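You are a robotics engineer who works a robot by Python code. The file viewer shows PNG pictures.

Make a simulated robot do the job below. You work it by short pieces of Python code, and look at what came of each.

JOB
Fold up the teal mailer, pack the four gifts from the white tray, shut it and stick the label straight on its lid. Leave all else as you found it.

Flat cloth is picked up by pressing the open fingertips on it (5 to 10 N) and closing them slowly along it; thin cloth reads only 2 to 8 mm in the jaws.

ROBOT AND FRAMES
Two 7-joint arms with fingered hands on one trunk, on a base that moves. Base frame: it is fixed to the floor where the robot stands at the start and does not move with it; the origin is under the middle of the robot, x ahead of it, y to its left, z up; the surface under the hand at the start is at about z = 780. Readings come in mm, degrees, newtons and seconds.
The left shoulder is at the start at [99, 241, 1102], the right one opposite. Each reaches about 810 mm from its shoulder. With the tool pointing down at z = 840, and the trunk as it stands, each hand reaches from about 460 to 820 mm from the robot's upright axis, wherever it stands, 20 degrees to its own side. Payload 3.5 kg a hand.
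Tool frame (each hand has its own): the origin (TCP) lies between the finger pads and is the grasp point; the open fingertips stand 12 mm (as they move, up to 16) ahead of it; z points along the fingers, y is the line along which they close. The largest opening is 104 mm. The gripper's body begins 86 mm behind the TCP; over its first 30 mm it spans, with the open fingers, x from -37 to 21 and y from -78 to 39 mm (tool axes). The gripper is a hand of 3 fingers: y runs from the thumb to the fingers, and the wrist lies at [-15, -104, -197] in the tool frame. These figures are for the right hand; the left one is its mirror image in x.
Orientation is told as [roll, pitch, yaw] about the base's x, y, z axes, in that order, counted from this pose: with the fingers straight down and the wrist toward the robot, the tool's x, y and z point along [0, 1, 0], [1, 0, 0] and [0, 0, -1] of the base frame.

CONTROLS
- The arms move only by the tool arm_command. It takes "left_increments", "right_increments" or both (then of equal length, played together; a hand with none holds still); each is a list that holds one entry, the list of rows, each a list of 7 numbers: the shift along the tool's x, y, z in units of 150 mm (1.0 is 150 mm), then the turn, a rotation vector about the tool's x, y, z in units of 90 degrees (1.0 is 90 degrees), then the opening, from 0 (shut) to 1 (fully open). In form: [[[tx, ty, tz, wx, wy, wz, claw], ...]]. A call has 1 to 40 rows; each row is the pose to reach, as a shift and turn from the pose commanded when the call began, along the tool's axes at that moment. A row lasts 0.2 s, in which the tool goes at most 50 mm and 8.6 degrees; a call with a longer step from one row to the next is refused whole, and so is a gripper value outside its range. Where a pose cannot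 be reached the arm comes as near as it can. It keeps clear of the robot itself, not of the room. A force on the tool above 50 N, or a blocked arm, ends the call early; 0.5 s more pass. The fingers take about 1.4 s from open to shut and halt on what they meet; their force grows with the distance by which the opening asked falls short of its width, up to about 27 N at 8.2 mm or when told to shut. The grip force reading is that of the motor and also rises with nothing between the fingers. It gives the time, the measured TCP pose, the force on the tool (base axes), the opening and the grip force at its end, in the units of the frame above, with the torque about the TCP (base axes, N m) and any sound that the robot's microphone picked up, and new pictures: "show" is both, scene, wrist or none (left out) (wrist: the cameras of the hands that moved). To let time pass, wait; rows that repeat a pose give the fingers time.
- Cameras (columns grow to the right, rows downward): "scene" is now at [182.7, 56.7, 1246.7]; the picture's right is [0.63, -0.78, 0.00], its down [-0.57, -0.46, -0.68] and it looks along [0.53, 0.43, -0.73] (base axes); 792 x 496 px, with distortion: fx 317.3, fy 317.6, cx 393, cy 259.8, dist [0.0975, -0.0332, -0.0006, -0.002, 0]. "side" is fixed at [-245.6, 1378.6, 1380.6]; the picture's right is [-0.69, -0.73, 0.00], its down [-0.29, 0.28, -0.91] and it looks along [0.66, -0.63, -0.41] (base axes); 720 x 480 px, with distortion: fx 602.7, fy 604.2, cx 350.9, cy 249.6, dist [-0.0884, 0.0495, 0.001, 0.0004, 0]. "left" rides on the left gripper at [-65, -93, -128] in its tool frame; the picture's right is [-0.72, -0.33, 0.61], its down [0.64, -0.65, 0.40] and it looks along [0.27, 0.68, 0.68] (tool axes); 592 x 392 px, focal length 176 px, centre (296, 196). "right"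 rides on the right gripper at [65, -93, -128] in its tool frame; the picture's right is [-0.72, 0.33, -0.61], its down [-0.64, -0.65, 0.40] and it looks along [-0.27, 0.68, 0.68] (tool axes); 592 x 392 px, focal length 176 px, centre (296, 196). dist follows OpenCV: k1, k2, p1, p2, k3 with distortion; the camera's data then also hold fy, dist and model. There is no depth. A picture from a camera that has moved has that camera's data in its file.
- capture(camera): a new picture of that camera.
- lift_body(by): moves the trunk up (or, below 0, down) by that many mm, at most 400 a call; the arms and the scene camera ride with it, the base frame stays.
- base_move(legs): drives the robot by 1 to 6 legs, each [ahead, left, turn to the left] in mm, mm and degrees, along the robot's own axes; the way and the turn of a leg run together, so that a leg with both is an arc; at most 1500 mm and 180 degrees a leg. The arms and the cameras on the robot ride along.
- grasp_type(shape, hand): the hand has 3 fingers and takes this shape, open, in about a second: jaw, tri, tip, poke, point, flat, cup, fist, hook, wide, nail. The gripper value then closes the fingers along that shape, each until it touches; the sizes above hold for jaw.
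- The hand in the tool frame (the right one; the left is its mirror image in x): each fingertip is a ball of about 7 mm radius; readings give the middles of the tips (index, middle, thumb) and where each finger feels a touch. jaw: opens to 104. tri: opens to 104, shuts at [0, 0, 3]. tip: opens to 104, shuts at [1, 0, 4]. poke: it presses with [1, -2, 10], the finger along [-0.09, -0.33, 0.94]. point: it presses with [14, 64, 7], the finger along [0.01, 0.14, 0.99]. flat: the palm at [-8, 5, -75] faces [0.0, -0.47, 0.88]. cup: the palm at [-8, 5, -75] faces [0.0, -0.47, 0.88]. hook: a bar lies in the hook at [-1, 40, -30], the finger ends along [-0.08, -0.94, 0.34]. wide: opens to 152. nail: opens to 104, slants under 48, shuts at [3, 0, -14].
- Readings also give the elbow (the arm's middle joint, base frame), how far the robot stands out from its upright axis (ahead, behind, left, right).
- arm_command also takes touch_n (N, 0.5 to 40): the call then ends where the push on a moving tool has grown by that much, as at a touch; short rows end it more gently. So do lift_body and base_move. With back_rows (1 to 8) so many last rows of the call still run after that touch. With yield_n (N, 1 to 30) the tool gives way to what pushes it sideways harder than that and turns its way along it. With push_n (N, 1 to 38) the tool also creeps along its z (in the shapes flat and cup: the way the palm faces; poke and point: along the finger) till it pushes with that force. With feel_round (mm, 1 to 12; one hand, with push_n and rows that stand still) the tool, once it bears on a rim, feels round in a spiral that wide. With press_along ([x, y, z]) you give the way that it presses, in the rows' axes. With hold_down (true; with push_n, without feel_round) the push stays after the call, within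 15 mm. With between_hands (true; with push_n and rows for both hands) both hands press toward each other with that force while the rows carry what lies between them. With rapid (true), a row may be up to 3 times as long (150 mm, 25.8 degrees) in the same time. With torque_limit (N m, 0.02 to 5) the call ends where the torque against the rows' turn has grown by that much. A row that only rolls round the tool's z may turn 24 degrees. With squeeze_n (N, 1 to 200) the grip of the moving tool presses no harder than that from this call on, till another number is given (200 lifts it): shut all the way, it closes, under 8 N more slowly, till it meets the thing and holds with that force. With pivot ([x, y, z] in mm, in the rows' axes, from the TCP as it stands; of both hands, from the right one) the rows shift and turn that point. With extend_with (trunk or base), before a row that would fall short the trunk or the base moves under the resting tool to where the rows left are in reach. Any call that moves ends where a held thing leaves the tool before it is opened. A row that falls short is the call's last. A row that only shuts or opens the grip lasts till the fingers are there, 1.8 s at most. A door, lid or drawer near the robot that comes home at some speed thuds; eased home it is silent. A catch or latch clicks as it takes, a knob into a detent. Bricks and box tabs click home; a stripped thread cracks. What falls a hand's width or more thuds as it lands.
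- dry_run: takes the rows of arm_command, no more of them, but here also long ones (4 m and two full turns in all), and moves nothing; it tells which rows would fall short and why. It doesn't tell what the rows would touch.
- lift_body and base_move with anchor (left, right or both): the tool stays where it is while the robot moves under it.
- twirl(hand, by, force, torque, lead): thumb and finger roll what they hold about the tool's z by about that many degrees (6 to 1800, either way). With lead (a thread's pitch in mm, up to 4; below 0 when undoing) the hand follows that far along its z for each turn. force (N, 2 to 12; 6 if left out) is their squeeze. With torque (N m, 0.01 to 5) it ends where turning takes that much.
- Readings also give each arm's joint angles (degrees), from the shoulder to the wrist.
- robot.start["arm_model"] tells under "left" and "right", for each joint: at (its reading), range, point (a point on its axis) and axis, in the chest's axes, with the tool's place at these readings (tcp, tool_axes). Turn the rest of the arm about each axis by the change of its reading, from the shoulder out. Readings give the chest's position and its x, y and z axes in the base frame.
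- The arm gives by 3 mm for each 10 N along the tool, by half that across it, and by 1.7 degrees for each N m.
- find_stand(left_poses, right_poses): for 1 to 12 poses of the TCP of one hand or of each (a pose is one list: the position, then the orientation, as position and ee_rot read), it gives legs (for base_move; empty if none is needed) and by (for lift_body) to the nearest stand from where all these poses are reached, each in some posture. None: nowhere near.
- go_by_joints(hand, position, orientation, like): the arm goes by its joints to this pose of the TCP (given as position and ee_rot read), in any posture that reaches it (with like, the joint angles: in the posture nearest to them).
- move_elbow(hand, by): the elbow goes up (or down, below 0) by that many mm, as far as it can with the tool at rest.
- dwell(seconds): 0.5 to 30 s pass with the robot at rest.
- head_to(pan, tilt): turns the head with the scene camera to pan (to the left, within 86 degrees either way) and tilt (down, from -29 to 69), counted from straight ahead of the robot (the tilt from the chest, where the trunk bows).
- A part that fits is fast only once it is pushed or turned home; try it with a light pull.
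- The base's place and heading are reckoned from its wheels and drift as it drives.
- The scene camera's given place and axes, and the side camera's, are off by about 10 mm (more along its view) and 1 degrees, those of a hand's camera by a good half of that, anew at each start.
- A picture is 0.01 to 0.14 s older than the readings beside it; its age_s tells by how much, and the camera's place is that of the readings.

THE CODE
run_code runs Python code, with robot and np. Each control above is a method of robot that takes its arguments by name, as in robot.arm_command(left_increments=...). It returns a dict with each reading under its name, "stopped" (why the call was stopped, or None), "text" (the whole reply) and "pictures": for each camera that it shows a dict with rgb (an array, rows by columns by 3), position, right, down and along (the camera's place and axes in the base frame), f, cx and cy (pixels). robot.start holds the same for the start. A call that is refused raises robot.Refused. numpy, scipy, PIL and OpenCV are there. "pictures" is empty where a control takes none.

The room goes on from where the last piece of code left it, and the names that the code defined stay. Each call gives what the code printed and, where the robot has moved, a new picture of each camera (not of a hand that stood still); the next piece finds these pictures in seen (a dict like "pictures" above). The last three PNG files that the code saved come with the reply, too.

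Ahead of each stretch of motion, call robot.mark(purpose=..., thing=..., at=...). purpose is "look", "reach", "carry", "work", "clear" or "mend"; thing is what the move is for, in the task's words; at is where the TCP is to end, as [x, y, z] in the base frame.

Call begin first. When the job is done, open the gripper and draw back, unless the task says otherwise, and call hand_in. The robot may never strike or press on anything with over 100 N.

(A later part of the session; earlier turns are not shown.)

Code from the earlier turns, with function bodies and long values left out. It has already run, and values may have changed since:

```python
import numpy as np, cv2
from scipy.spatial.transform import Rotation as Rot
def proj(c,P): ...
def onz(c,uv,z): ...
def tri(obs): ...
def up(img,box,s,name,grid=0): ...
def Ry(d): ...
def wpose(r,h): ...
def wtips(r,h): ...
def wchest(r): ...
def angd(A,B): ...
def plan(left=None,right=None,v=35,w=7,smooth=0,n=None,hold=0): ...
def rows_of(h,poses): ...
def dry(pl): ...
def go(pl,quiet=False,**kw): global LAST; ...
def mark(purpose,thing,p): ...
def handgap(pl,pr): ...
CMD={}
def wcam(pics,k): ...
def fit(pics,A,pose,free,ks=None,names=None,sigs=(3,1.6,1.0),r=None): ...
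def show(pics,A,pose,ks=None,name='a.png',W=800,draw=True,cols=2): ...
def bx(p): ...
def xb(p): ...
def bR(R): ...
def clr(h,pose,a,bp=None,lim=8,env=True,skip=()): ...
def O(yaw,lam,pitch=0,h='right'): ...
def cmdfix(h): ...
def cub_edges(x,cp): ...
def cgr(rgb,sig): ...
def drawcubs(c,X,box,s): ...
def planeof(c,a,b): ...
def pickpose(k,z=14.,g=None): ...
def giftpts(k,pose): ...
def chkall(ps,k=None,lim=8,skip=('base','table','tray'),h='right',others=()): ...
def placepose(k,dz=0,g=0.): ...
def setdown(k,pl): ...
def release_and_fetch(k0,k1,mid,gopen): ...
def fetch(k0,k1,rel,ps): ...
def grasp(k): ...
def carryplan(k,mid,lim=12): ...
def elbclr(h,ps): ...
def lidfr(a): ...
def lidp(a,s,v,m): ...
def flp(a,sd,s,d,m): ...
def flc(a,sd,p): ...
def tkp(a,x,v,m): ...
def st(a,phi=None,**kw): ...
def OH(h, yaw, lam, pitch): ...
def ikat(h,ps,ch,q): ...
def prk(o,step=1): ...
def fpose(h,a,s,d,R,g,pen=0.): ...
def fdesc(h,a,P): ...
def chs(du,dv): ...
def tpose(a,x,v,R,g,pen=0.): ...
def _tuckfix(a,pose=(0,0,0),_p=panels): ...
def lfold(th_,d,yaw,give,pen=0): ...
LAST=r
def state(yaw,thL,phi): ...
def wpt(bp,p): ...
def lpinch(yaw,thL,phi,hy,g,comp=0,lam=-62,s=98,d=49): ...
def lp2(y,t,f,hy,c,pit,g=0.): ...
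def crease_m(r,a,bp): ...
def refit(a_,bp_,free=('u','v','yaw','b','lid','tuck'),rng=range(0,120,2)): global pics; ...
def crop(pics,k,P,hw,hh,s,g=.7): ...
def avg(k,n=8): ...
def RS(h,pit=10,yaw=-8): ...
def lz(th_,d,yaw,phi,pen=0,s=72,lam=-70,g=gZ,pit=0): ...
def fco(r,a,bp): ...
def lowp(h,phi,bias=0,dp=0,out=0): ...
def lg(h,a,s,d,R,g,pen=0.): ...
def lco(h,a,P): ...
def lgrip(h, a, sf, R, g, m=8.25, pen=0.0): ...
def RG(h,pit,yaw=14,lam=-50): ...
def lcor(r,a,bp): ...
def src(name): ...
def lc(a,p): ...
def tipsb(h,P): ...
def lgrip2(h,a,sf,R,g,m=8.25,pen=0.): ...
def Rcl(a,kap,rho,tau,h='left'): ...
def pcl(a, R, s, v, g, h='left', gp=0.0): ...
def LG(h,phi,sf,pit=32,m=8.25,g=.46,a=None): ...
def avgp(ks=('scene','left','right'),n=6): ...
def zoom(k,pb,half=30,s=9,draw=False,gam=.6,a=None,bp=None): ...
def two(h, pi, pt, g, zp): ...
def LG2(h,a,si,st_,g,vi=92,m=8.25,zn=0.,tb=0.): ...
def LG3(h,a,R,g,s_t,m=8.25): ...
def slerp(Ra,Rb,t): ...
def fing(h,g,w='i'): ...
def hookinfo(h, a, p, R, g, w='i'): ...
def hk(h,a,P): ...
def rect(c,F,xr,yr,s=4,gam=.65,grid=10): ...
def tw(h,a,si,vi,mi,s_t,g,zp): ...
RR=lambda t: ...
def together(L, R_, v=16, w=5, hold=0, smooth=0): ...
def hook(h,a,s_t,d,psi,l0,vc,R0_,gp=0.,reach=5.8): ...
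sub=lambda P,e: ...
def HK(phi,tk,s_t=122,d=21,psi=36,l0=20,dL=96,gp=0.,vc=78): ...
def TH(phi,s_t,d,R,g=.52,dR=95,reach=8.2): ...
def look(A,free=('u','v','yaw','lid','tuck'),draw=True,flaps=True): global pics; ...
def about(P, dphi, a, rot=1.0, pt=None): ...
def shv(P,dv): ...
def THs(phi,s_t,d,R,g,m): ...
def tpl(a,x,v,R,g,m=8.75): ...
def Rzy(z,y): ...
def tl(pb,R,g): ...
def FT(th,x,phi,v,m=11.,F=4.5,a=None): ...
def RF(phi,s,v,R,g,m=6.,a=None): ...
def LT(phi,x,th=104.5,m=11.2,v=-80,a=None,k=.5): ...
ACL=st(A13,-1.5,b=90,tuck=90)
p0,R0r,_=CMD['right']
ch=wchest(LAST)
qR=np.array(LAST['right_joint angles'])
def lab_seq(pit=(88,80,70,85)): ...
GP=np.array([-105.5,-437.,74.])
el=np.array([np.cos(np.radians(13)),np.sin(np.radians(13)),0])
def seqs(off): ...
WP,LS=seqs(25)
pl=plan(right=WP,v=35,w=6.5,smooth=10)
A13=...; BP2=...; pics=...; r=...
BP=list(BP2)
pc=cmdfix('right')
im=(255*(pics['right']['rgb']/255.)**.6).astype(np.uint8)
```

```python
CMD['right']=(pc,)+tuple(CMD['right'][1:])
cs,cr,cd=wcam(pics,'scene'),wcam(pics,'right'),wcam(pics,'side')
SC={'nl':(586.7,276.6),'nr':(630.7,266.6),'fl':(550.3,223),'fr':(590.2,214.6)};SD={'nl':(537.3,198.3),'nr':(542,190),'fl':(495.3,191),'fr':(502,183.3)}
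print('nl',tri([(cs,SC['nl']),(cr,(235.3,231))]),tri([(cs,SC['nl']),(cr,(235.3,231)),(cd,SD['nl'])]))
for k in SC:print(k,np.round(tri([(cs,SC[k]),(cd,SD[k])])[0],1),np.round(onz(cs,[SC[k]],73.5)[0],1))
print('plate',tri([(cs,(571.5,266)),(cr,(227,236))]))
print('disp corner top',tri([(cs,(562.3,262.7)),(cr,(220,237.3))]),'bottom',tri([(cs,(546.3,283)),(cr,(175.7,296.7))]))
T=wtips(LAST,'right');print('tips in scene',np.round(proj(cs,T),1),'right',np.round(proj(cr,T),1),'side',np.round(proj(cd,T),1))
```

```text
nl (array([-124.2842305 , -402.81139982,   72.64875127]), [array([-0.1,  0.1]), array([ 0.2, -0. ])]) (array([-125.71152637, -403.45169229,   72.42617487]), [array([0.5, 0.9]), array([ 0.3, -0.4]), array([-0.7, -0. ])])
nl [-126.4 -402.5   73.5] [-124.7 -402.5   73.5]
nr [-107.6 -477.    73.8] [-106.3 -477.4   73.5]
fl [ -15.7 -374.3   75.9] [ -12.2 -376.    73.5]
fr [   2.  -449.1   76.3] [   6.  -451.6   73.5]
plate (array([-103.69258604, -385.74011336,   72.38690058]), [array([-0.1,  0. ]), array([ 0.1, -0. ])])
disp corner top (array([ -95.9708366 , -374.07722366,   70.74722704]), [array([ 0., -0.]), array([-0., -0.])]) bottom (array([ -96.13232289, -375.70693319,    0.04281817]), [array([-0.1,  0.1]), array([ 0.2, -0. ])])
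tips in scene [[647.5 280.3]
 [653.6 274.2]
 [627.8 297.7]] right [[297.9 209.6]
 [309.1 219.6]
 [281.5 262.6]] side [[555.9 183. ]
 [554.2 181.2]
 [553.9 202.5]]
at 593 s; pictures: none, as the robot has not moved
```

```python
LYAW=13.4;el=np.array([np.cos(np.radians(LYAW)),np.sin(np.radians(LYAW)),0]);en=np.array([-el[1],el[0],0])
NE=np.array([-115.4,-440.,73.]);RGL=O(LYAW+25,0,89)
GP=NE+9*el-1.3*en;Gc=GP-np.array([-.4,-.4,1.0])
pl=plan(right=[(Gc-18*RGL[:,2]*[1,1,0],RGL,.3),(Gc,RGL,.24)],v=14);pl['right']+=[(Gc,RGL,.24),(Gc,RGL,.1),(Gc,RGL,0),(Gc,RGL,0),(Gc,RGL,0),(Gc,RGL,0)]
mark('reach','label',GP);r=go(pl,squeeze_n=12)
pics=avgp(('scene','right','side'),3)
up(pics['scene']['rgb'],(510,190,680,320),5,'a.png',grid=10)
im=(255*(pics['right']['rgb']/255.)**.6).astype(np.uint8);up(im,(205,165,365,305),5.5,'b.png',grid=10)
```

```text
t 596.9 stopped: None | right joints allow a turn about the tool's z of: [190.0, -80.0]
  right p [-106.3 -438.    72.4] err [-0.4  0.8  0.4] 0.5 F [1.7 0.4 2.3] M [0.02 0.02 0.  ] w 2.2 12.5 {'right_mean force': [0.18, 0.07, 0.85], 'right_touch': [[6.7, 2.0, 4.0], [-10.5, 2.7, 2.8], [1.0, 2.0, 0.4]]}
     tips [[-106.3, -431.0, 79.2], [-97.5, -444.6, 80.4], [-105.2, -436.6, 68.6]] q [8, 12, 33, 63, 140, -91, -115] elb [-447. -415.   99.]
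at 597 s; pictures: scene, right, side, a.png, b.png
```

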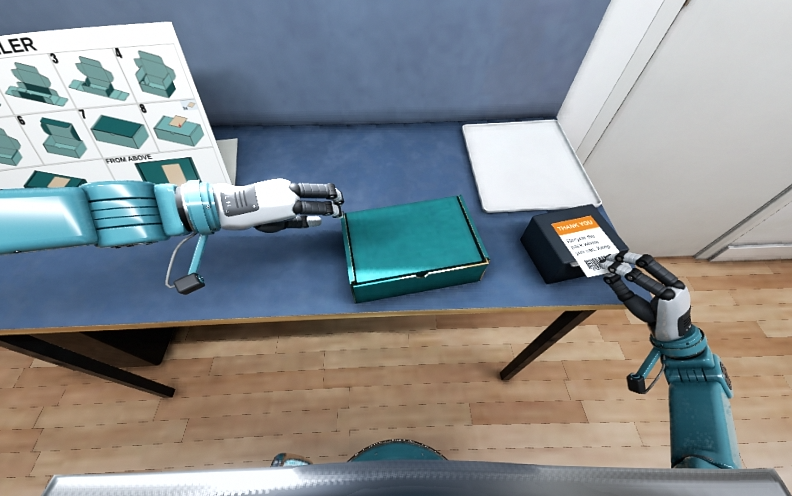

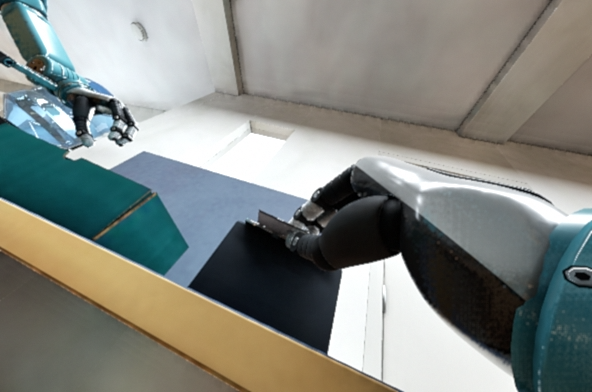

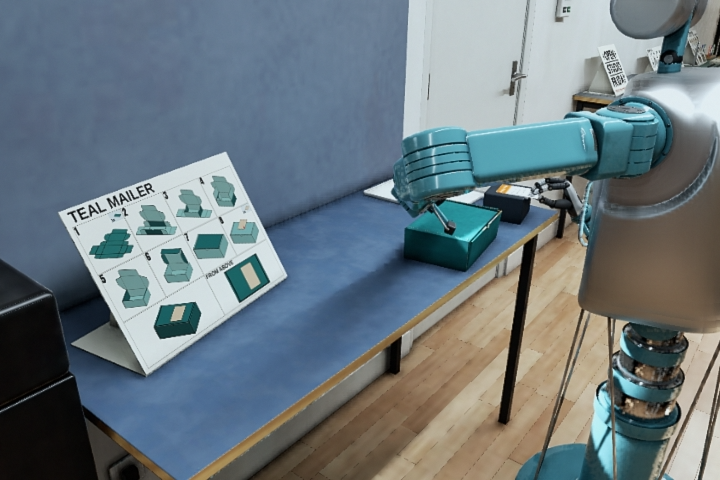

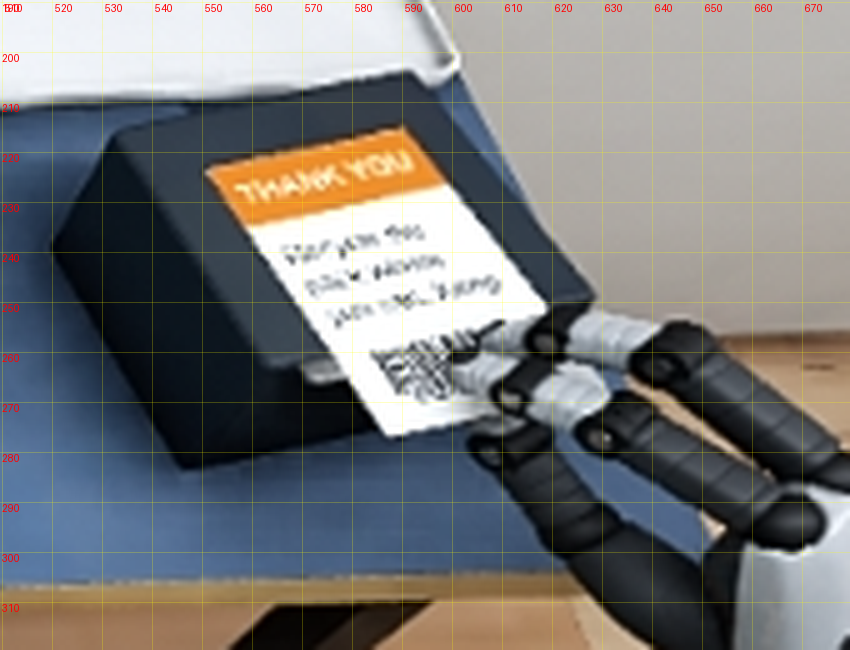

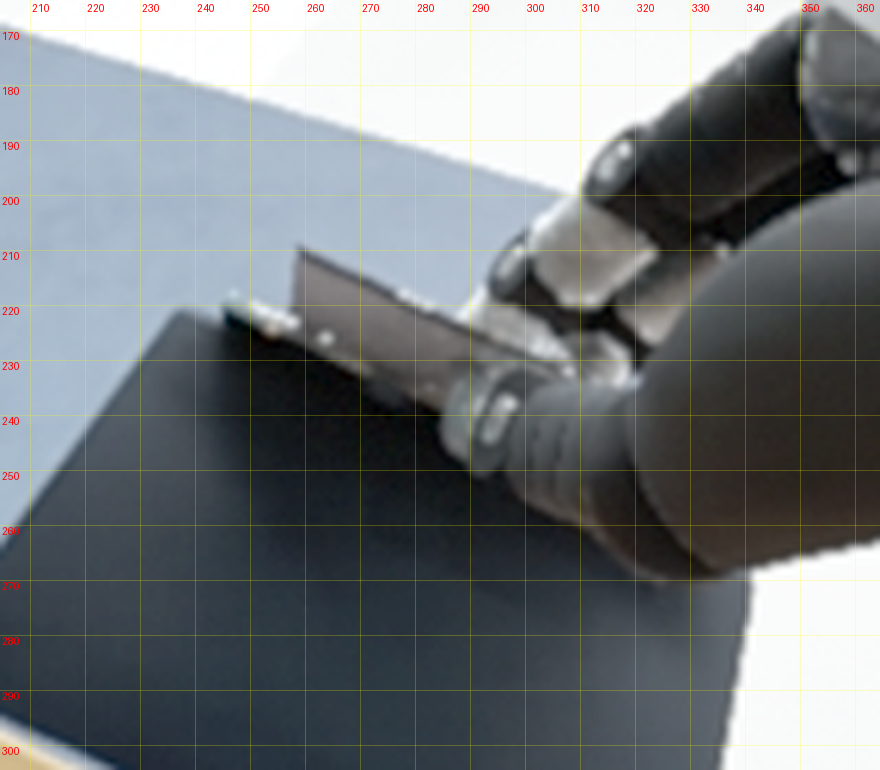

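```python
PG=wpose(LAST,'right')   # hand pose with the label still in its measured place
LABG=np.array([[-124.5,-402.7,74.],[-106.3,-477.4,74.],[5.7,-451.6,74.],[-12.5,-376.,74.]]);LABT=(LABG-PG[0])@PG[1]
P1=(Gc-25*el+[0,0,3],RGL,0.)
mark('work','label',P1[0]);r=go(plan(right=[P1],v=5,hold=2),touch_n=6)
pics=avgp(('scene','right','side'),2)
up(pics['scene']['rgb'],(510,190,680,320),5,'a.png',grid=10)
im=(255*(pics['right']['rgb']/255.)**.6).astype(np.uint8);up(im,(205,165,365,305),5.5,'b.png',grid=10)
```

```text
t 598.0 stopped: stopped in row 3 (right hand): the force on the tool changed by as much as was asked; the commanded pose now lies on the row's line, as far along as the tool got | right joints allow a turn about the tool's z of: [190.0, -80.0] / stopped in row 3 (right hand): the force on the tool changed by as much as was asked; the commanded pose now lies on the row's line, as far along as the tool got
  right p [-104.6 -439.6   72.3] err [0. 0. 0.] 0.0 F [2.3 1.6 4. ] M [ 0.02 -0.01  0.03] w 1.8 11.8 {'right_touch': [[6.1, 2.4, 3.9], [-10.1, 1.9, 3.1], [-0.1, 1.7, 0.7]]}
     tips [[-104.6, -432.6, 79.1], [-95.7, -446.1, 80.3], [-103.6, -439.2, 68.2]] q [8, 12, 33, 64, 140, -91, -114] elb [-448. -416.   96.]
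at 598 s; pictures: scene, side, a.png, b.png
```

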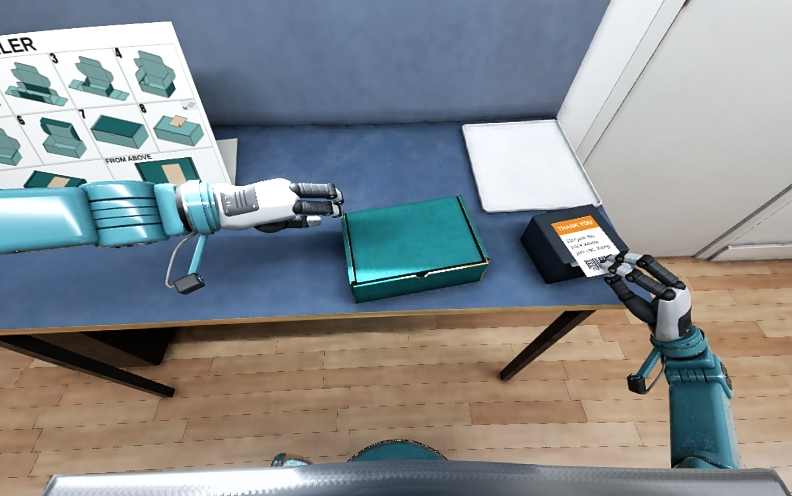

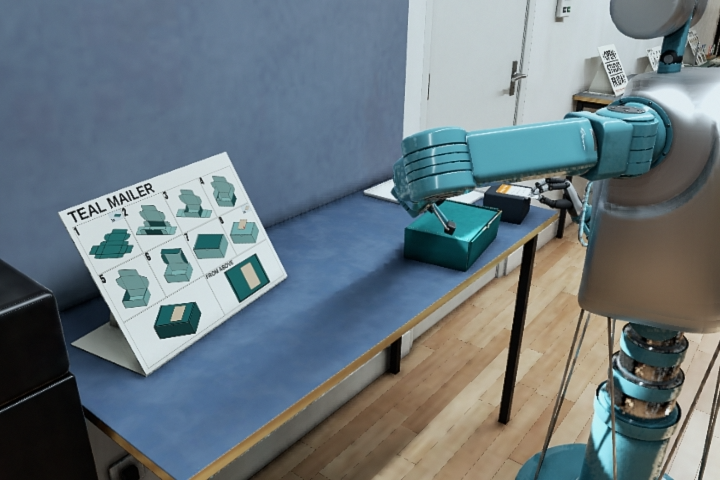

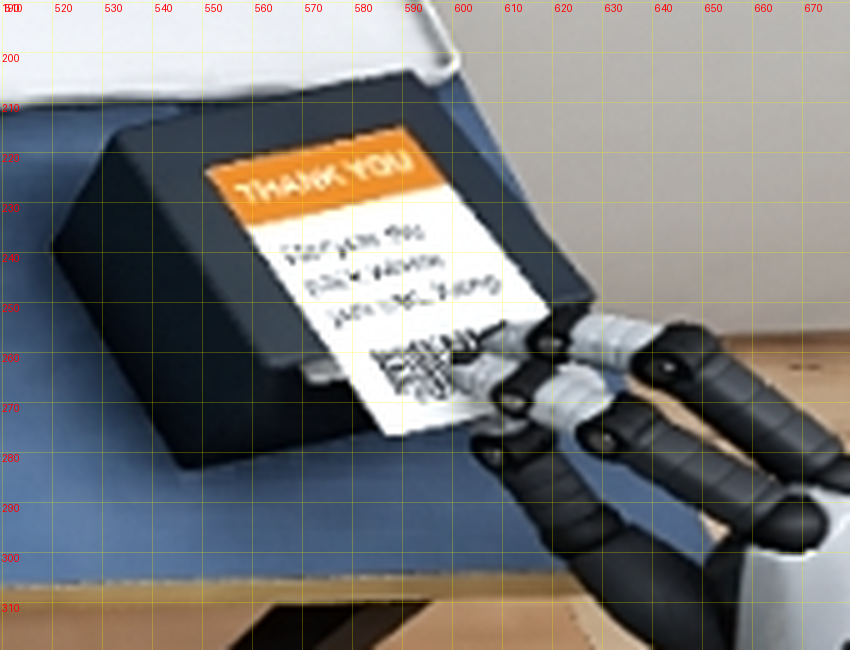

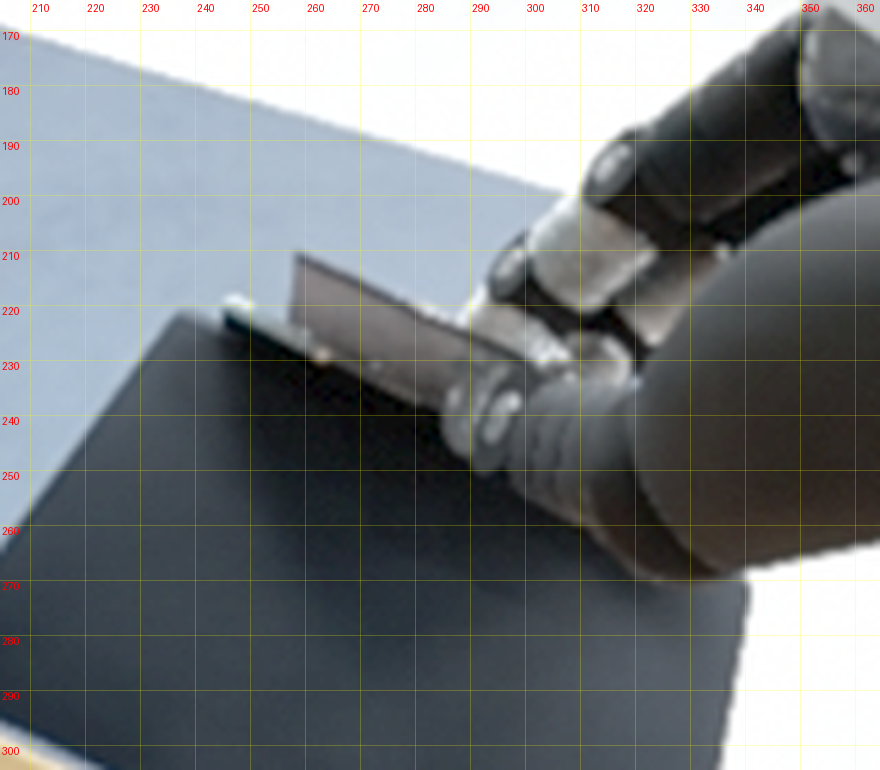

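```python
pc=cmdfix('right');CMD['right']=(pc,RGL,0.)
FE=np.array([-3.4,-413.8,74.])
def peel(P,ang,back=0.):
    Q=Rot.from_rotvec(en*np.radians(ang)).as_matrix();return (FE+Q@(P[0]-FE)-back*el,Q@P[1],0.)
Pb=(PG[0]+[.3,-.5,0],RGL,0.)
W=[peel(Pb,a_) for a_ in(2,5,9)];print([np.round(p[0],1) for p in W])
mark('work','label',W[-1][0]);r=go(plan(right=W,v=4,w=2,hold=2),touch_n=12)
pics=avgp(('scene','right','side'),2)
up(pics['scene']['rgb'],(510,190,680,320),5,'a.png',grid=10)
im=(255*(pics['right']['rgb']/255.)**.6).astype(np.uint8);up(im,(205,165,365,305),5.5,'b.png',grid=10)
up(pics['side']['rgb'],(475,165,585,230),8,'c.png',grid=10)
```

```text
cmd right [[-106.4, -439.0, 72.4], [-105.7, -439.5, 72.2], [-107.1, -439.4, 72.3]] was [-104.6 -439.6   72.3]
[array([-106. , -438.5,   76.1]), array([-105.8, -438.4,   81.6]), array([-105. , -438.2,   88.9])]
t 599.7 stopped: None | right joints allow a turn about the tool's z of: [130.0, -100.0]
  right p [-104.3 -438.3   88.2] err [ 0.8 -0.1 -0.7] 0.8 F [ 0.5  0.2 -0.1] M [-0.01  0.04 -0.03] w 1.7 12.0 {'right_mean force': [0.95, 0.44, 0.23], 'right_touch': [[6.4, 1.6, 4.2], [-10.7, 2.2, 1.2], [0.3, 1.2, 1.7]]}
     tips [[-103.6, -430.1, 93.7], [-94.0, -444.4, 94.0], [-102.9, -436.8, 83.8]] q [1, 12, 33, 79, 136, -78, -104] elb [-481. -415.   97.]
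at 600 s; pictures: scene, right, side, a.png, b.png, c.png
```

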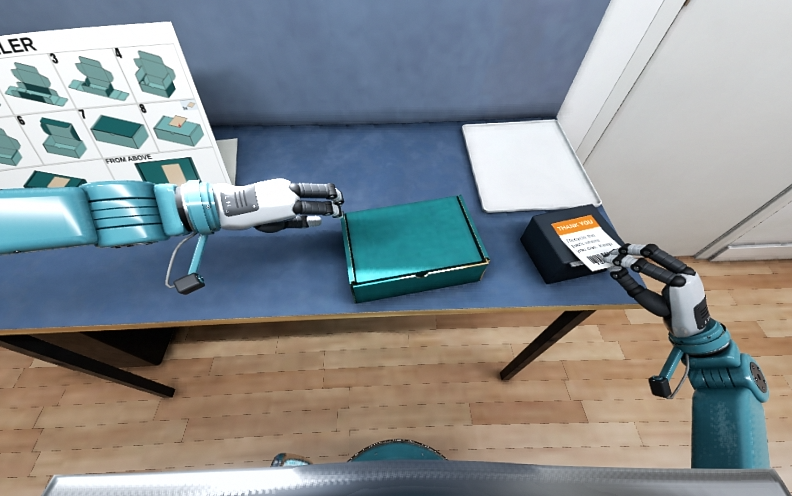

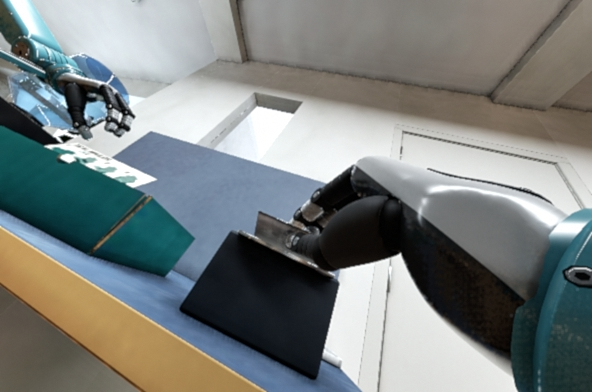

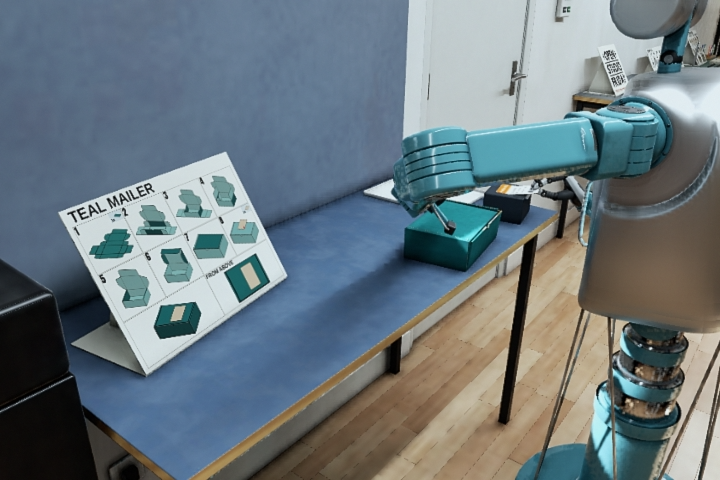

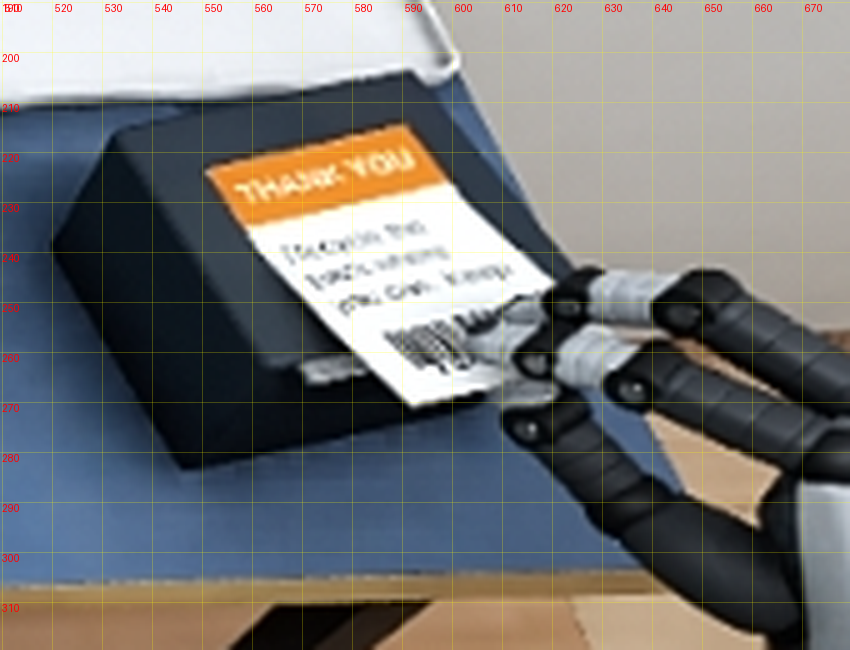

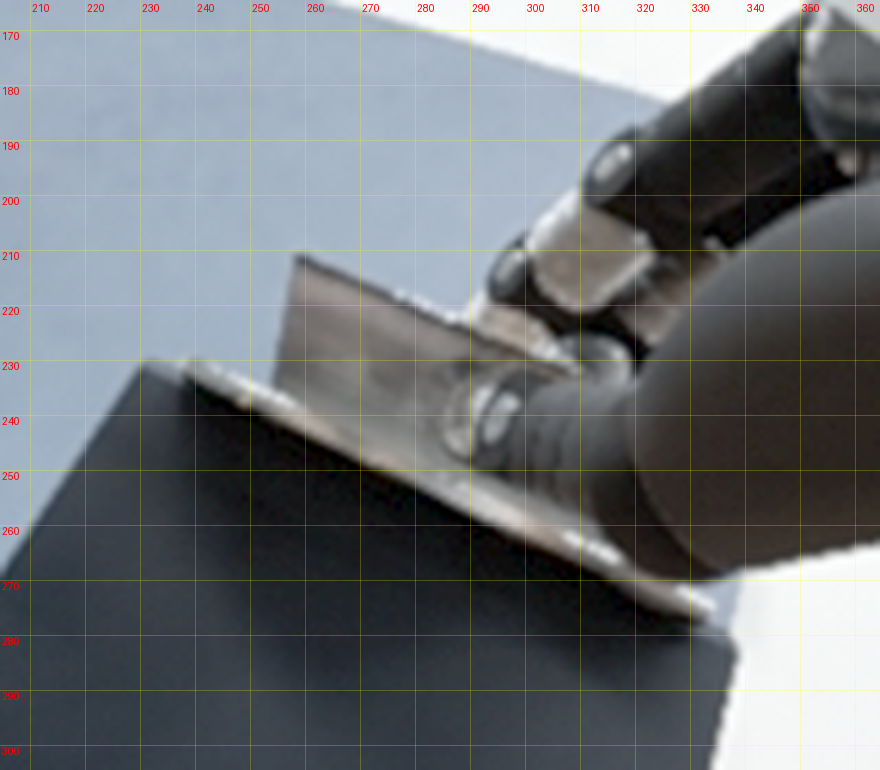

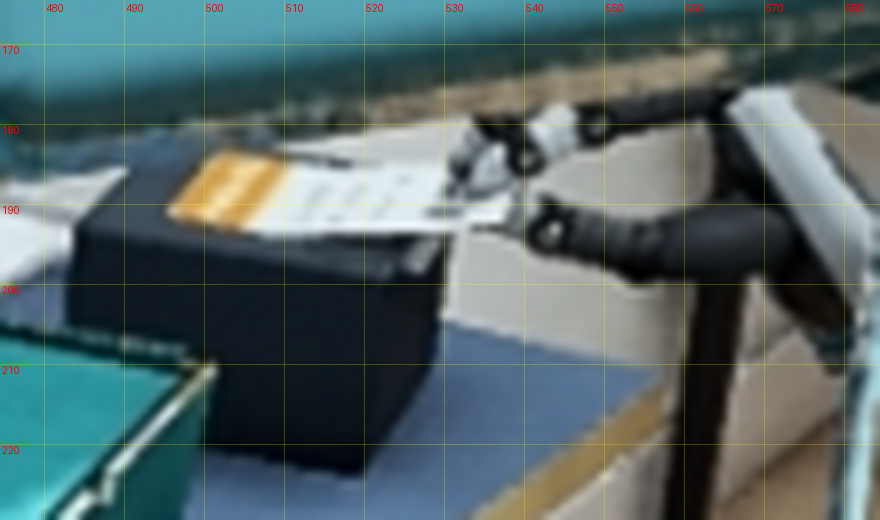

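```python
W=[peel(Pb,a_,b_) for a_,b_ in((15,0),(21,.5))];W.append((W[-1][0]+[0,0,22]-3*el,W[-1][1],0.));print([np.round(p[0],1) for p in W]);RH=W[-1][1]
mark('work','label',W[-1][0]);r=go(plan(right=W,v=5,w=2,hold=2),touch_n=10)
pics=avgp(('scene','right','side','left'),3)
up(pics['scene']['rgb'],(510,170,700,320),5,'a.png',grid=10)
im=(255*(pics['right']['rgb']/255.)**.6).astype(np.uint8);up(im,(205,165,365,325),5.5,'b.png',grid=10)
up(pics['side']['rgb'],(475,150,585,230),8,'c.png',grid=10)
```

```text
[array([-102.9, -437.8,   99.8]), array([-100.3, -437.1,  110.3]), array([-103.2, -437.8,  132.3])]
t 602.7 stopped: None | right joints allow a turn about the tool's z of: [100.0, -130.0]
  right p [-103.  -437.   132.4] err [0.2 0.8 0.1] 0.8 F [-0.2  0.1 -1.1] M [ 0.01 -0.   -0.01] w 1.1 12.0 {'right_mean force': [0.44, -0.06, 0.07], 'right_touch': [[5.6, 1.1, 3.1], [-11.3, 1.8, 3.2], [0.7, 0.7, 2.5]]}
     tips [[-101.3, -428.5, 137.2], [-91.1, -442.0, 137.5], [-102.6, -435.7, 127.8]] q [-7, 18, 32, 99, 129, -61, -86] elb [-517. -441.  110.]
at 603 s; pictures: scene, right, side, a.png, b.png, c.png
```

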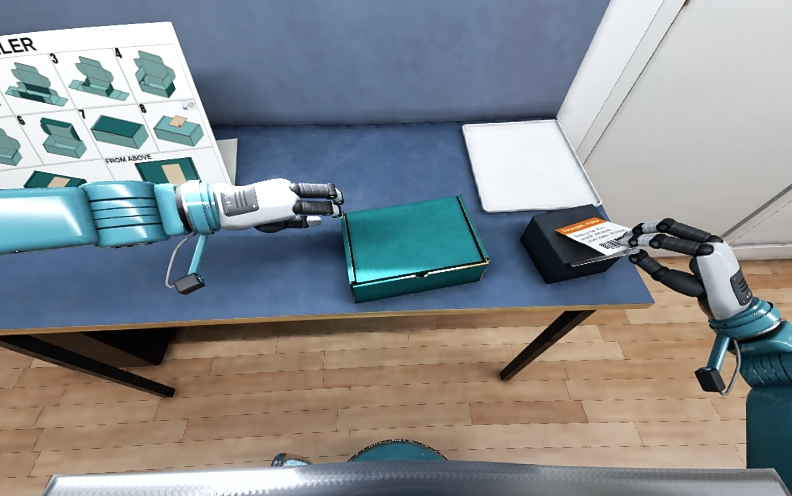

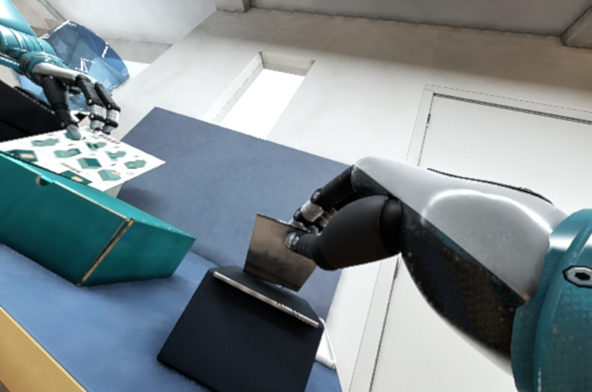

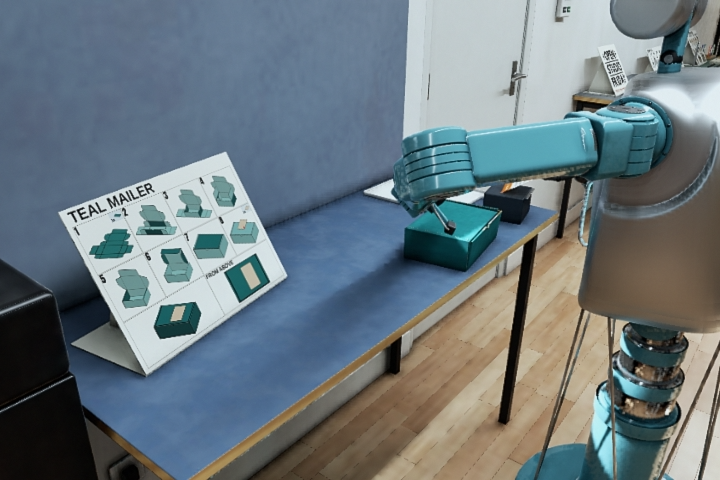

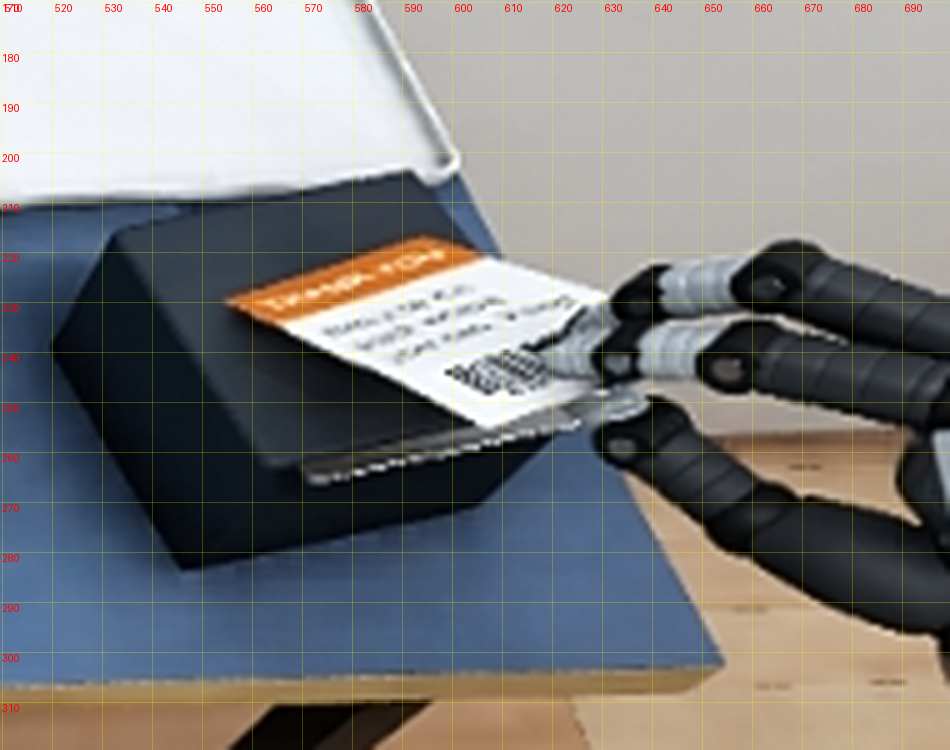

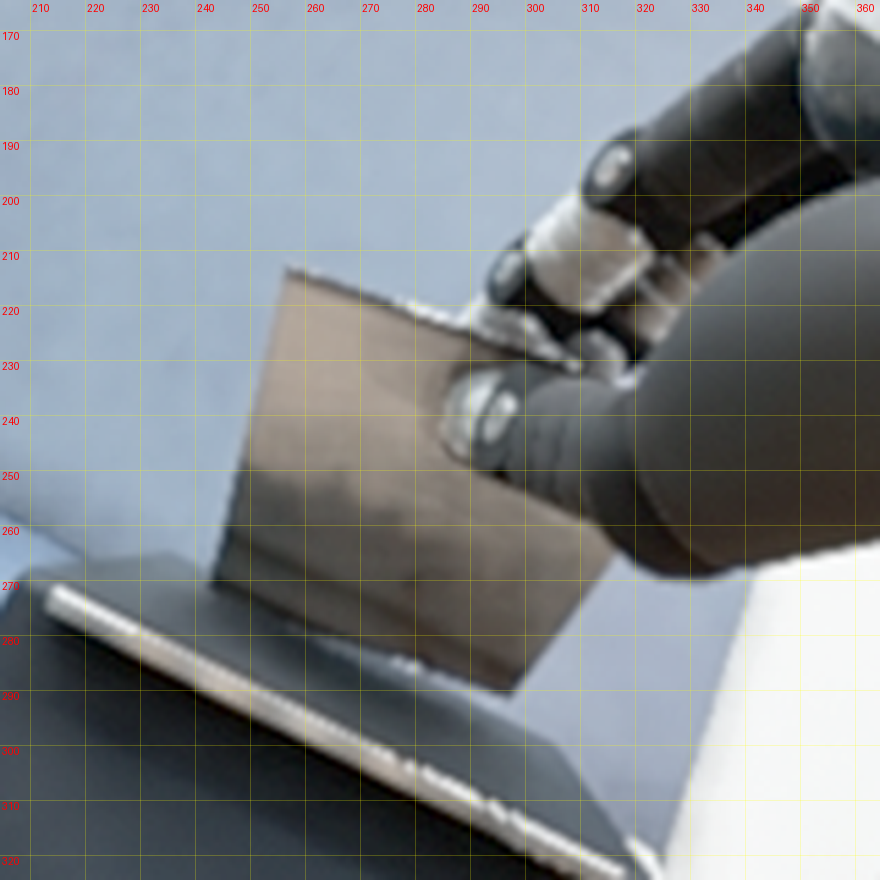

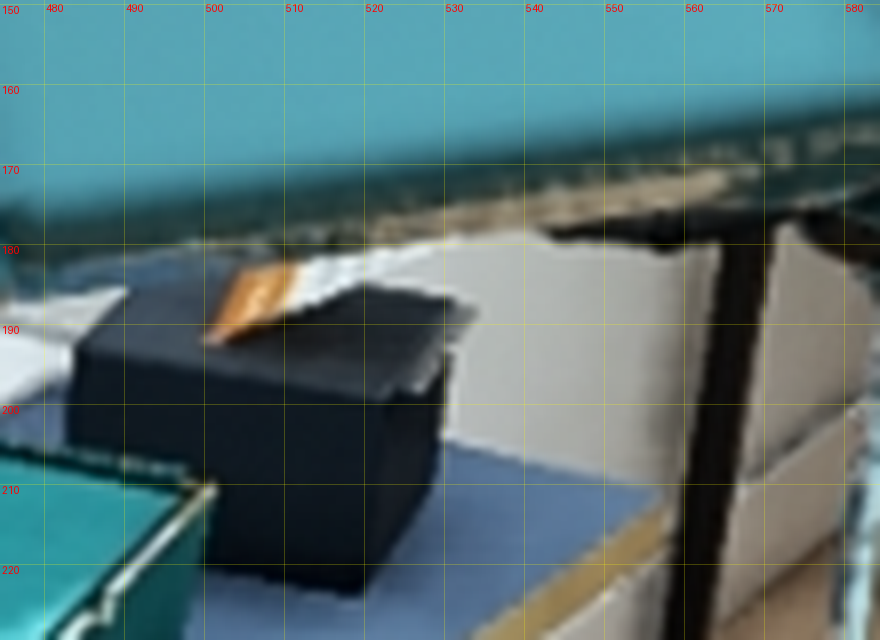

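```python
cs,cr,cd=wcam(pics,'scene'),wcam(pics,'right'),wcam(pics,'side')
o_={'nl':[(cs,(606.6,255)),(cr,(256.2,212.8))],'fl':[(cs,(554.4,229.7)),(cr,(242.3,271))],'fr':[(cs,(593.8,216.3)),(cr,(297.3,291.4))]}
Q={}
for k,v in o_.items():Q[k],e=tri(v);print(k,np.round(Q[k],1),e)
def labpose(Q):
    L_=Q['fl']-Q['nl'];Wd=Q['fl']-Q['fr'];print('len',np.linalg.norm(L_).round(1),'wid',np.linalg.norm(Wd).round(1),'yaw L',np.degrees(np.arctan2(L_[1],L_[0])).round(1),'slope',np.degrees(np.arcsin(L_[2]/np.linalg.norm(L_))).round(1),'yaw W',(np.degrees(np.arctan2(Wd[1],Wd[0]))-90).round(1),'roll',np.degrees(np.arcsin(Wd[2]/np.linalg.norm(Wd))).round(1),'angle',np.degrees(np.arccos(L_@Wd/np.linalg.norm(L_)/np.linalg.norm(Wd))).round(1))
labpose(Q)
p,R=wpose(LAST,'right');print('tool',{k:np.round((v-p)@R,1) for k,v in Q.items()},np.round(LABT,1))
```

```text
nl [-122.9 -400.4  132.5] [array([-0.9,  0.4]), array([ 1.3, -0.4])]
fl [ -29.1 -377.6   74.7] [array([-0.3,  0.2]), array([ 0.5, -0.2])]
fr [  -5.1 -449.6   81.3] [array([-0.3,  0.2]), array([ 0.4, -0.2])]
len 112.5 wid 76.1 yaw L 13.7 slope -30.9 yaw W 18.4 roll -5.0 angle 91.5
tool {'nl': array([40.8, -3.7,  7.6]), 'fl': array([ -4.8, -20.1, 109.1]), 'fr': array([-75.1, -12.2,  81. ])} [[ 39.    1.8   7.4]
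 [-31.1   1.  -24.3]
 [-79.7   3.5  79.8]
 [ -9.    4.3 112. ]]
at 603 s; pictures: none, as the robot has not moved
```

```python
def lframe(Q):
    X=Q['fl']-Q['nl'];X=X/np.linalg.norm(X);Y=Q['fl']-Q['fr'];Y=Y/np.linalg.norm(Y);Z=np.cross(X,Y);Z/=np.linalg.norm(Z)
    U,_,Vt=np.linalg.svd(np.c_[X*1.3,Y,Z]);return U@Vt
def place(Q,P,slope,far):
    # hand pose that puts the middle of the label's far edge at box point far, level, sloping down by slope
    F=lframe(Q);Tg=bR(Ry(slope));D=Tg@F.T;m=(Q['fl']+Q['fr'])/2
    return (bx(far)+D@(P[0]-m),D@P[1],0.)
Pm=wpose(LAST,'right');HV=place(Q,Pm,30,[57,0,101]);print(np.round(HV[0],1),np.round(xb(HV[0]),1),np.round(HV[1],2),angd(HV[1],RH))
p_=CMD['right'][0]
W=[(p_+[-4,4,34],RH,0.),((p_+HV[0])/2+[-6,0,27],slerp(RH,HV[1],.6),0.),HV]
pl=plan(right=W,v=26,w=4,smooth=14,hold=2);r=dry(pl);prk(ikat('right',[W[1],HV,place(Q,Pm,10,[59,0,78])],wchest(LAST),np.array(LAST['right_joint angles'])))
print(handgap(CMD['left'],HV))
if 'every row is in reach' in r['text']:
    mark('carry','label',HV[0]);r=go(pl)
    pics=avgp(('scene','right','side','left'),3)
    up(pics['scene']['rgb'],(330,170,520,320),5.5,'a.png',grid=10)
    im=(255*(pics['right']['rgb']/255.)**.6).astype(np.uint8);up(im,(165,180,385,350),5,'b.png',grid=10)
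    up(pics['left']['rgb'],(310,130,520,345),4.6,'c.png',grid=10)
```

```text
[ -70.6 -127.5  153.8] [-33.   -1.4 153.8] [[-0.49  0.38  0.79]
 [ 0.84 -0.04  0.54]
 [ 0.23  0.93 -0.3 ]] 8.969827474099905
DRY 16 rows: every row is in reach
right fingertips at the last pose, as now bent (base frame): [[531.0, 253.0, 937.0], [540.0, 239.0, 935.0], [529.0, 246.0, 927.0]]
0 [-12, 3, 13, 123, 110, -38, -80] 0.0 elb [-547, -357, 99] wr [-274, -408, 132] 111 label
1 [-12, -17, -7, 116, 99, -29, -98] 0.0 elb [-538, -245, 110] wr [-258, -242, 113] 110 table
2 [-3, -20, 5, 84, 133, -64, -139] 0.0 elb [-497, -236, 106] wr [-243, -239, -12] 47 table
(97.2, 'finger', 'finger')
t 606.8 stopped: None | right joints allow a turn about the tool's z of: [0.0, -290.0]
  right p [ -69.4 -127.   151.7] err [ 1.2  0.6 -2.1] 0.8 F [ 0.8 -0.4  0.9] M [0.01 0.03 0.01] w 1.0 11.5 {'right_mean force': [-0.01, 0.71, -0.61], 'right_touch': [[6.2, 0.5, 2.9], [-9.8, 2.1, 2.3], [0.8, 1.5, 2.8]]}
     tips [[-66.6, -119.2, 157.2], [-58.1, -133.8, 156.1], [-70.4, -125.7, 147.7]] q [-8, -2, -18, 116, 123, -13, -113] elb [-530. -314.   91.]
at 607 s; pictures: scene, right, side, a.png, b.png, c.png
```

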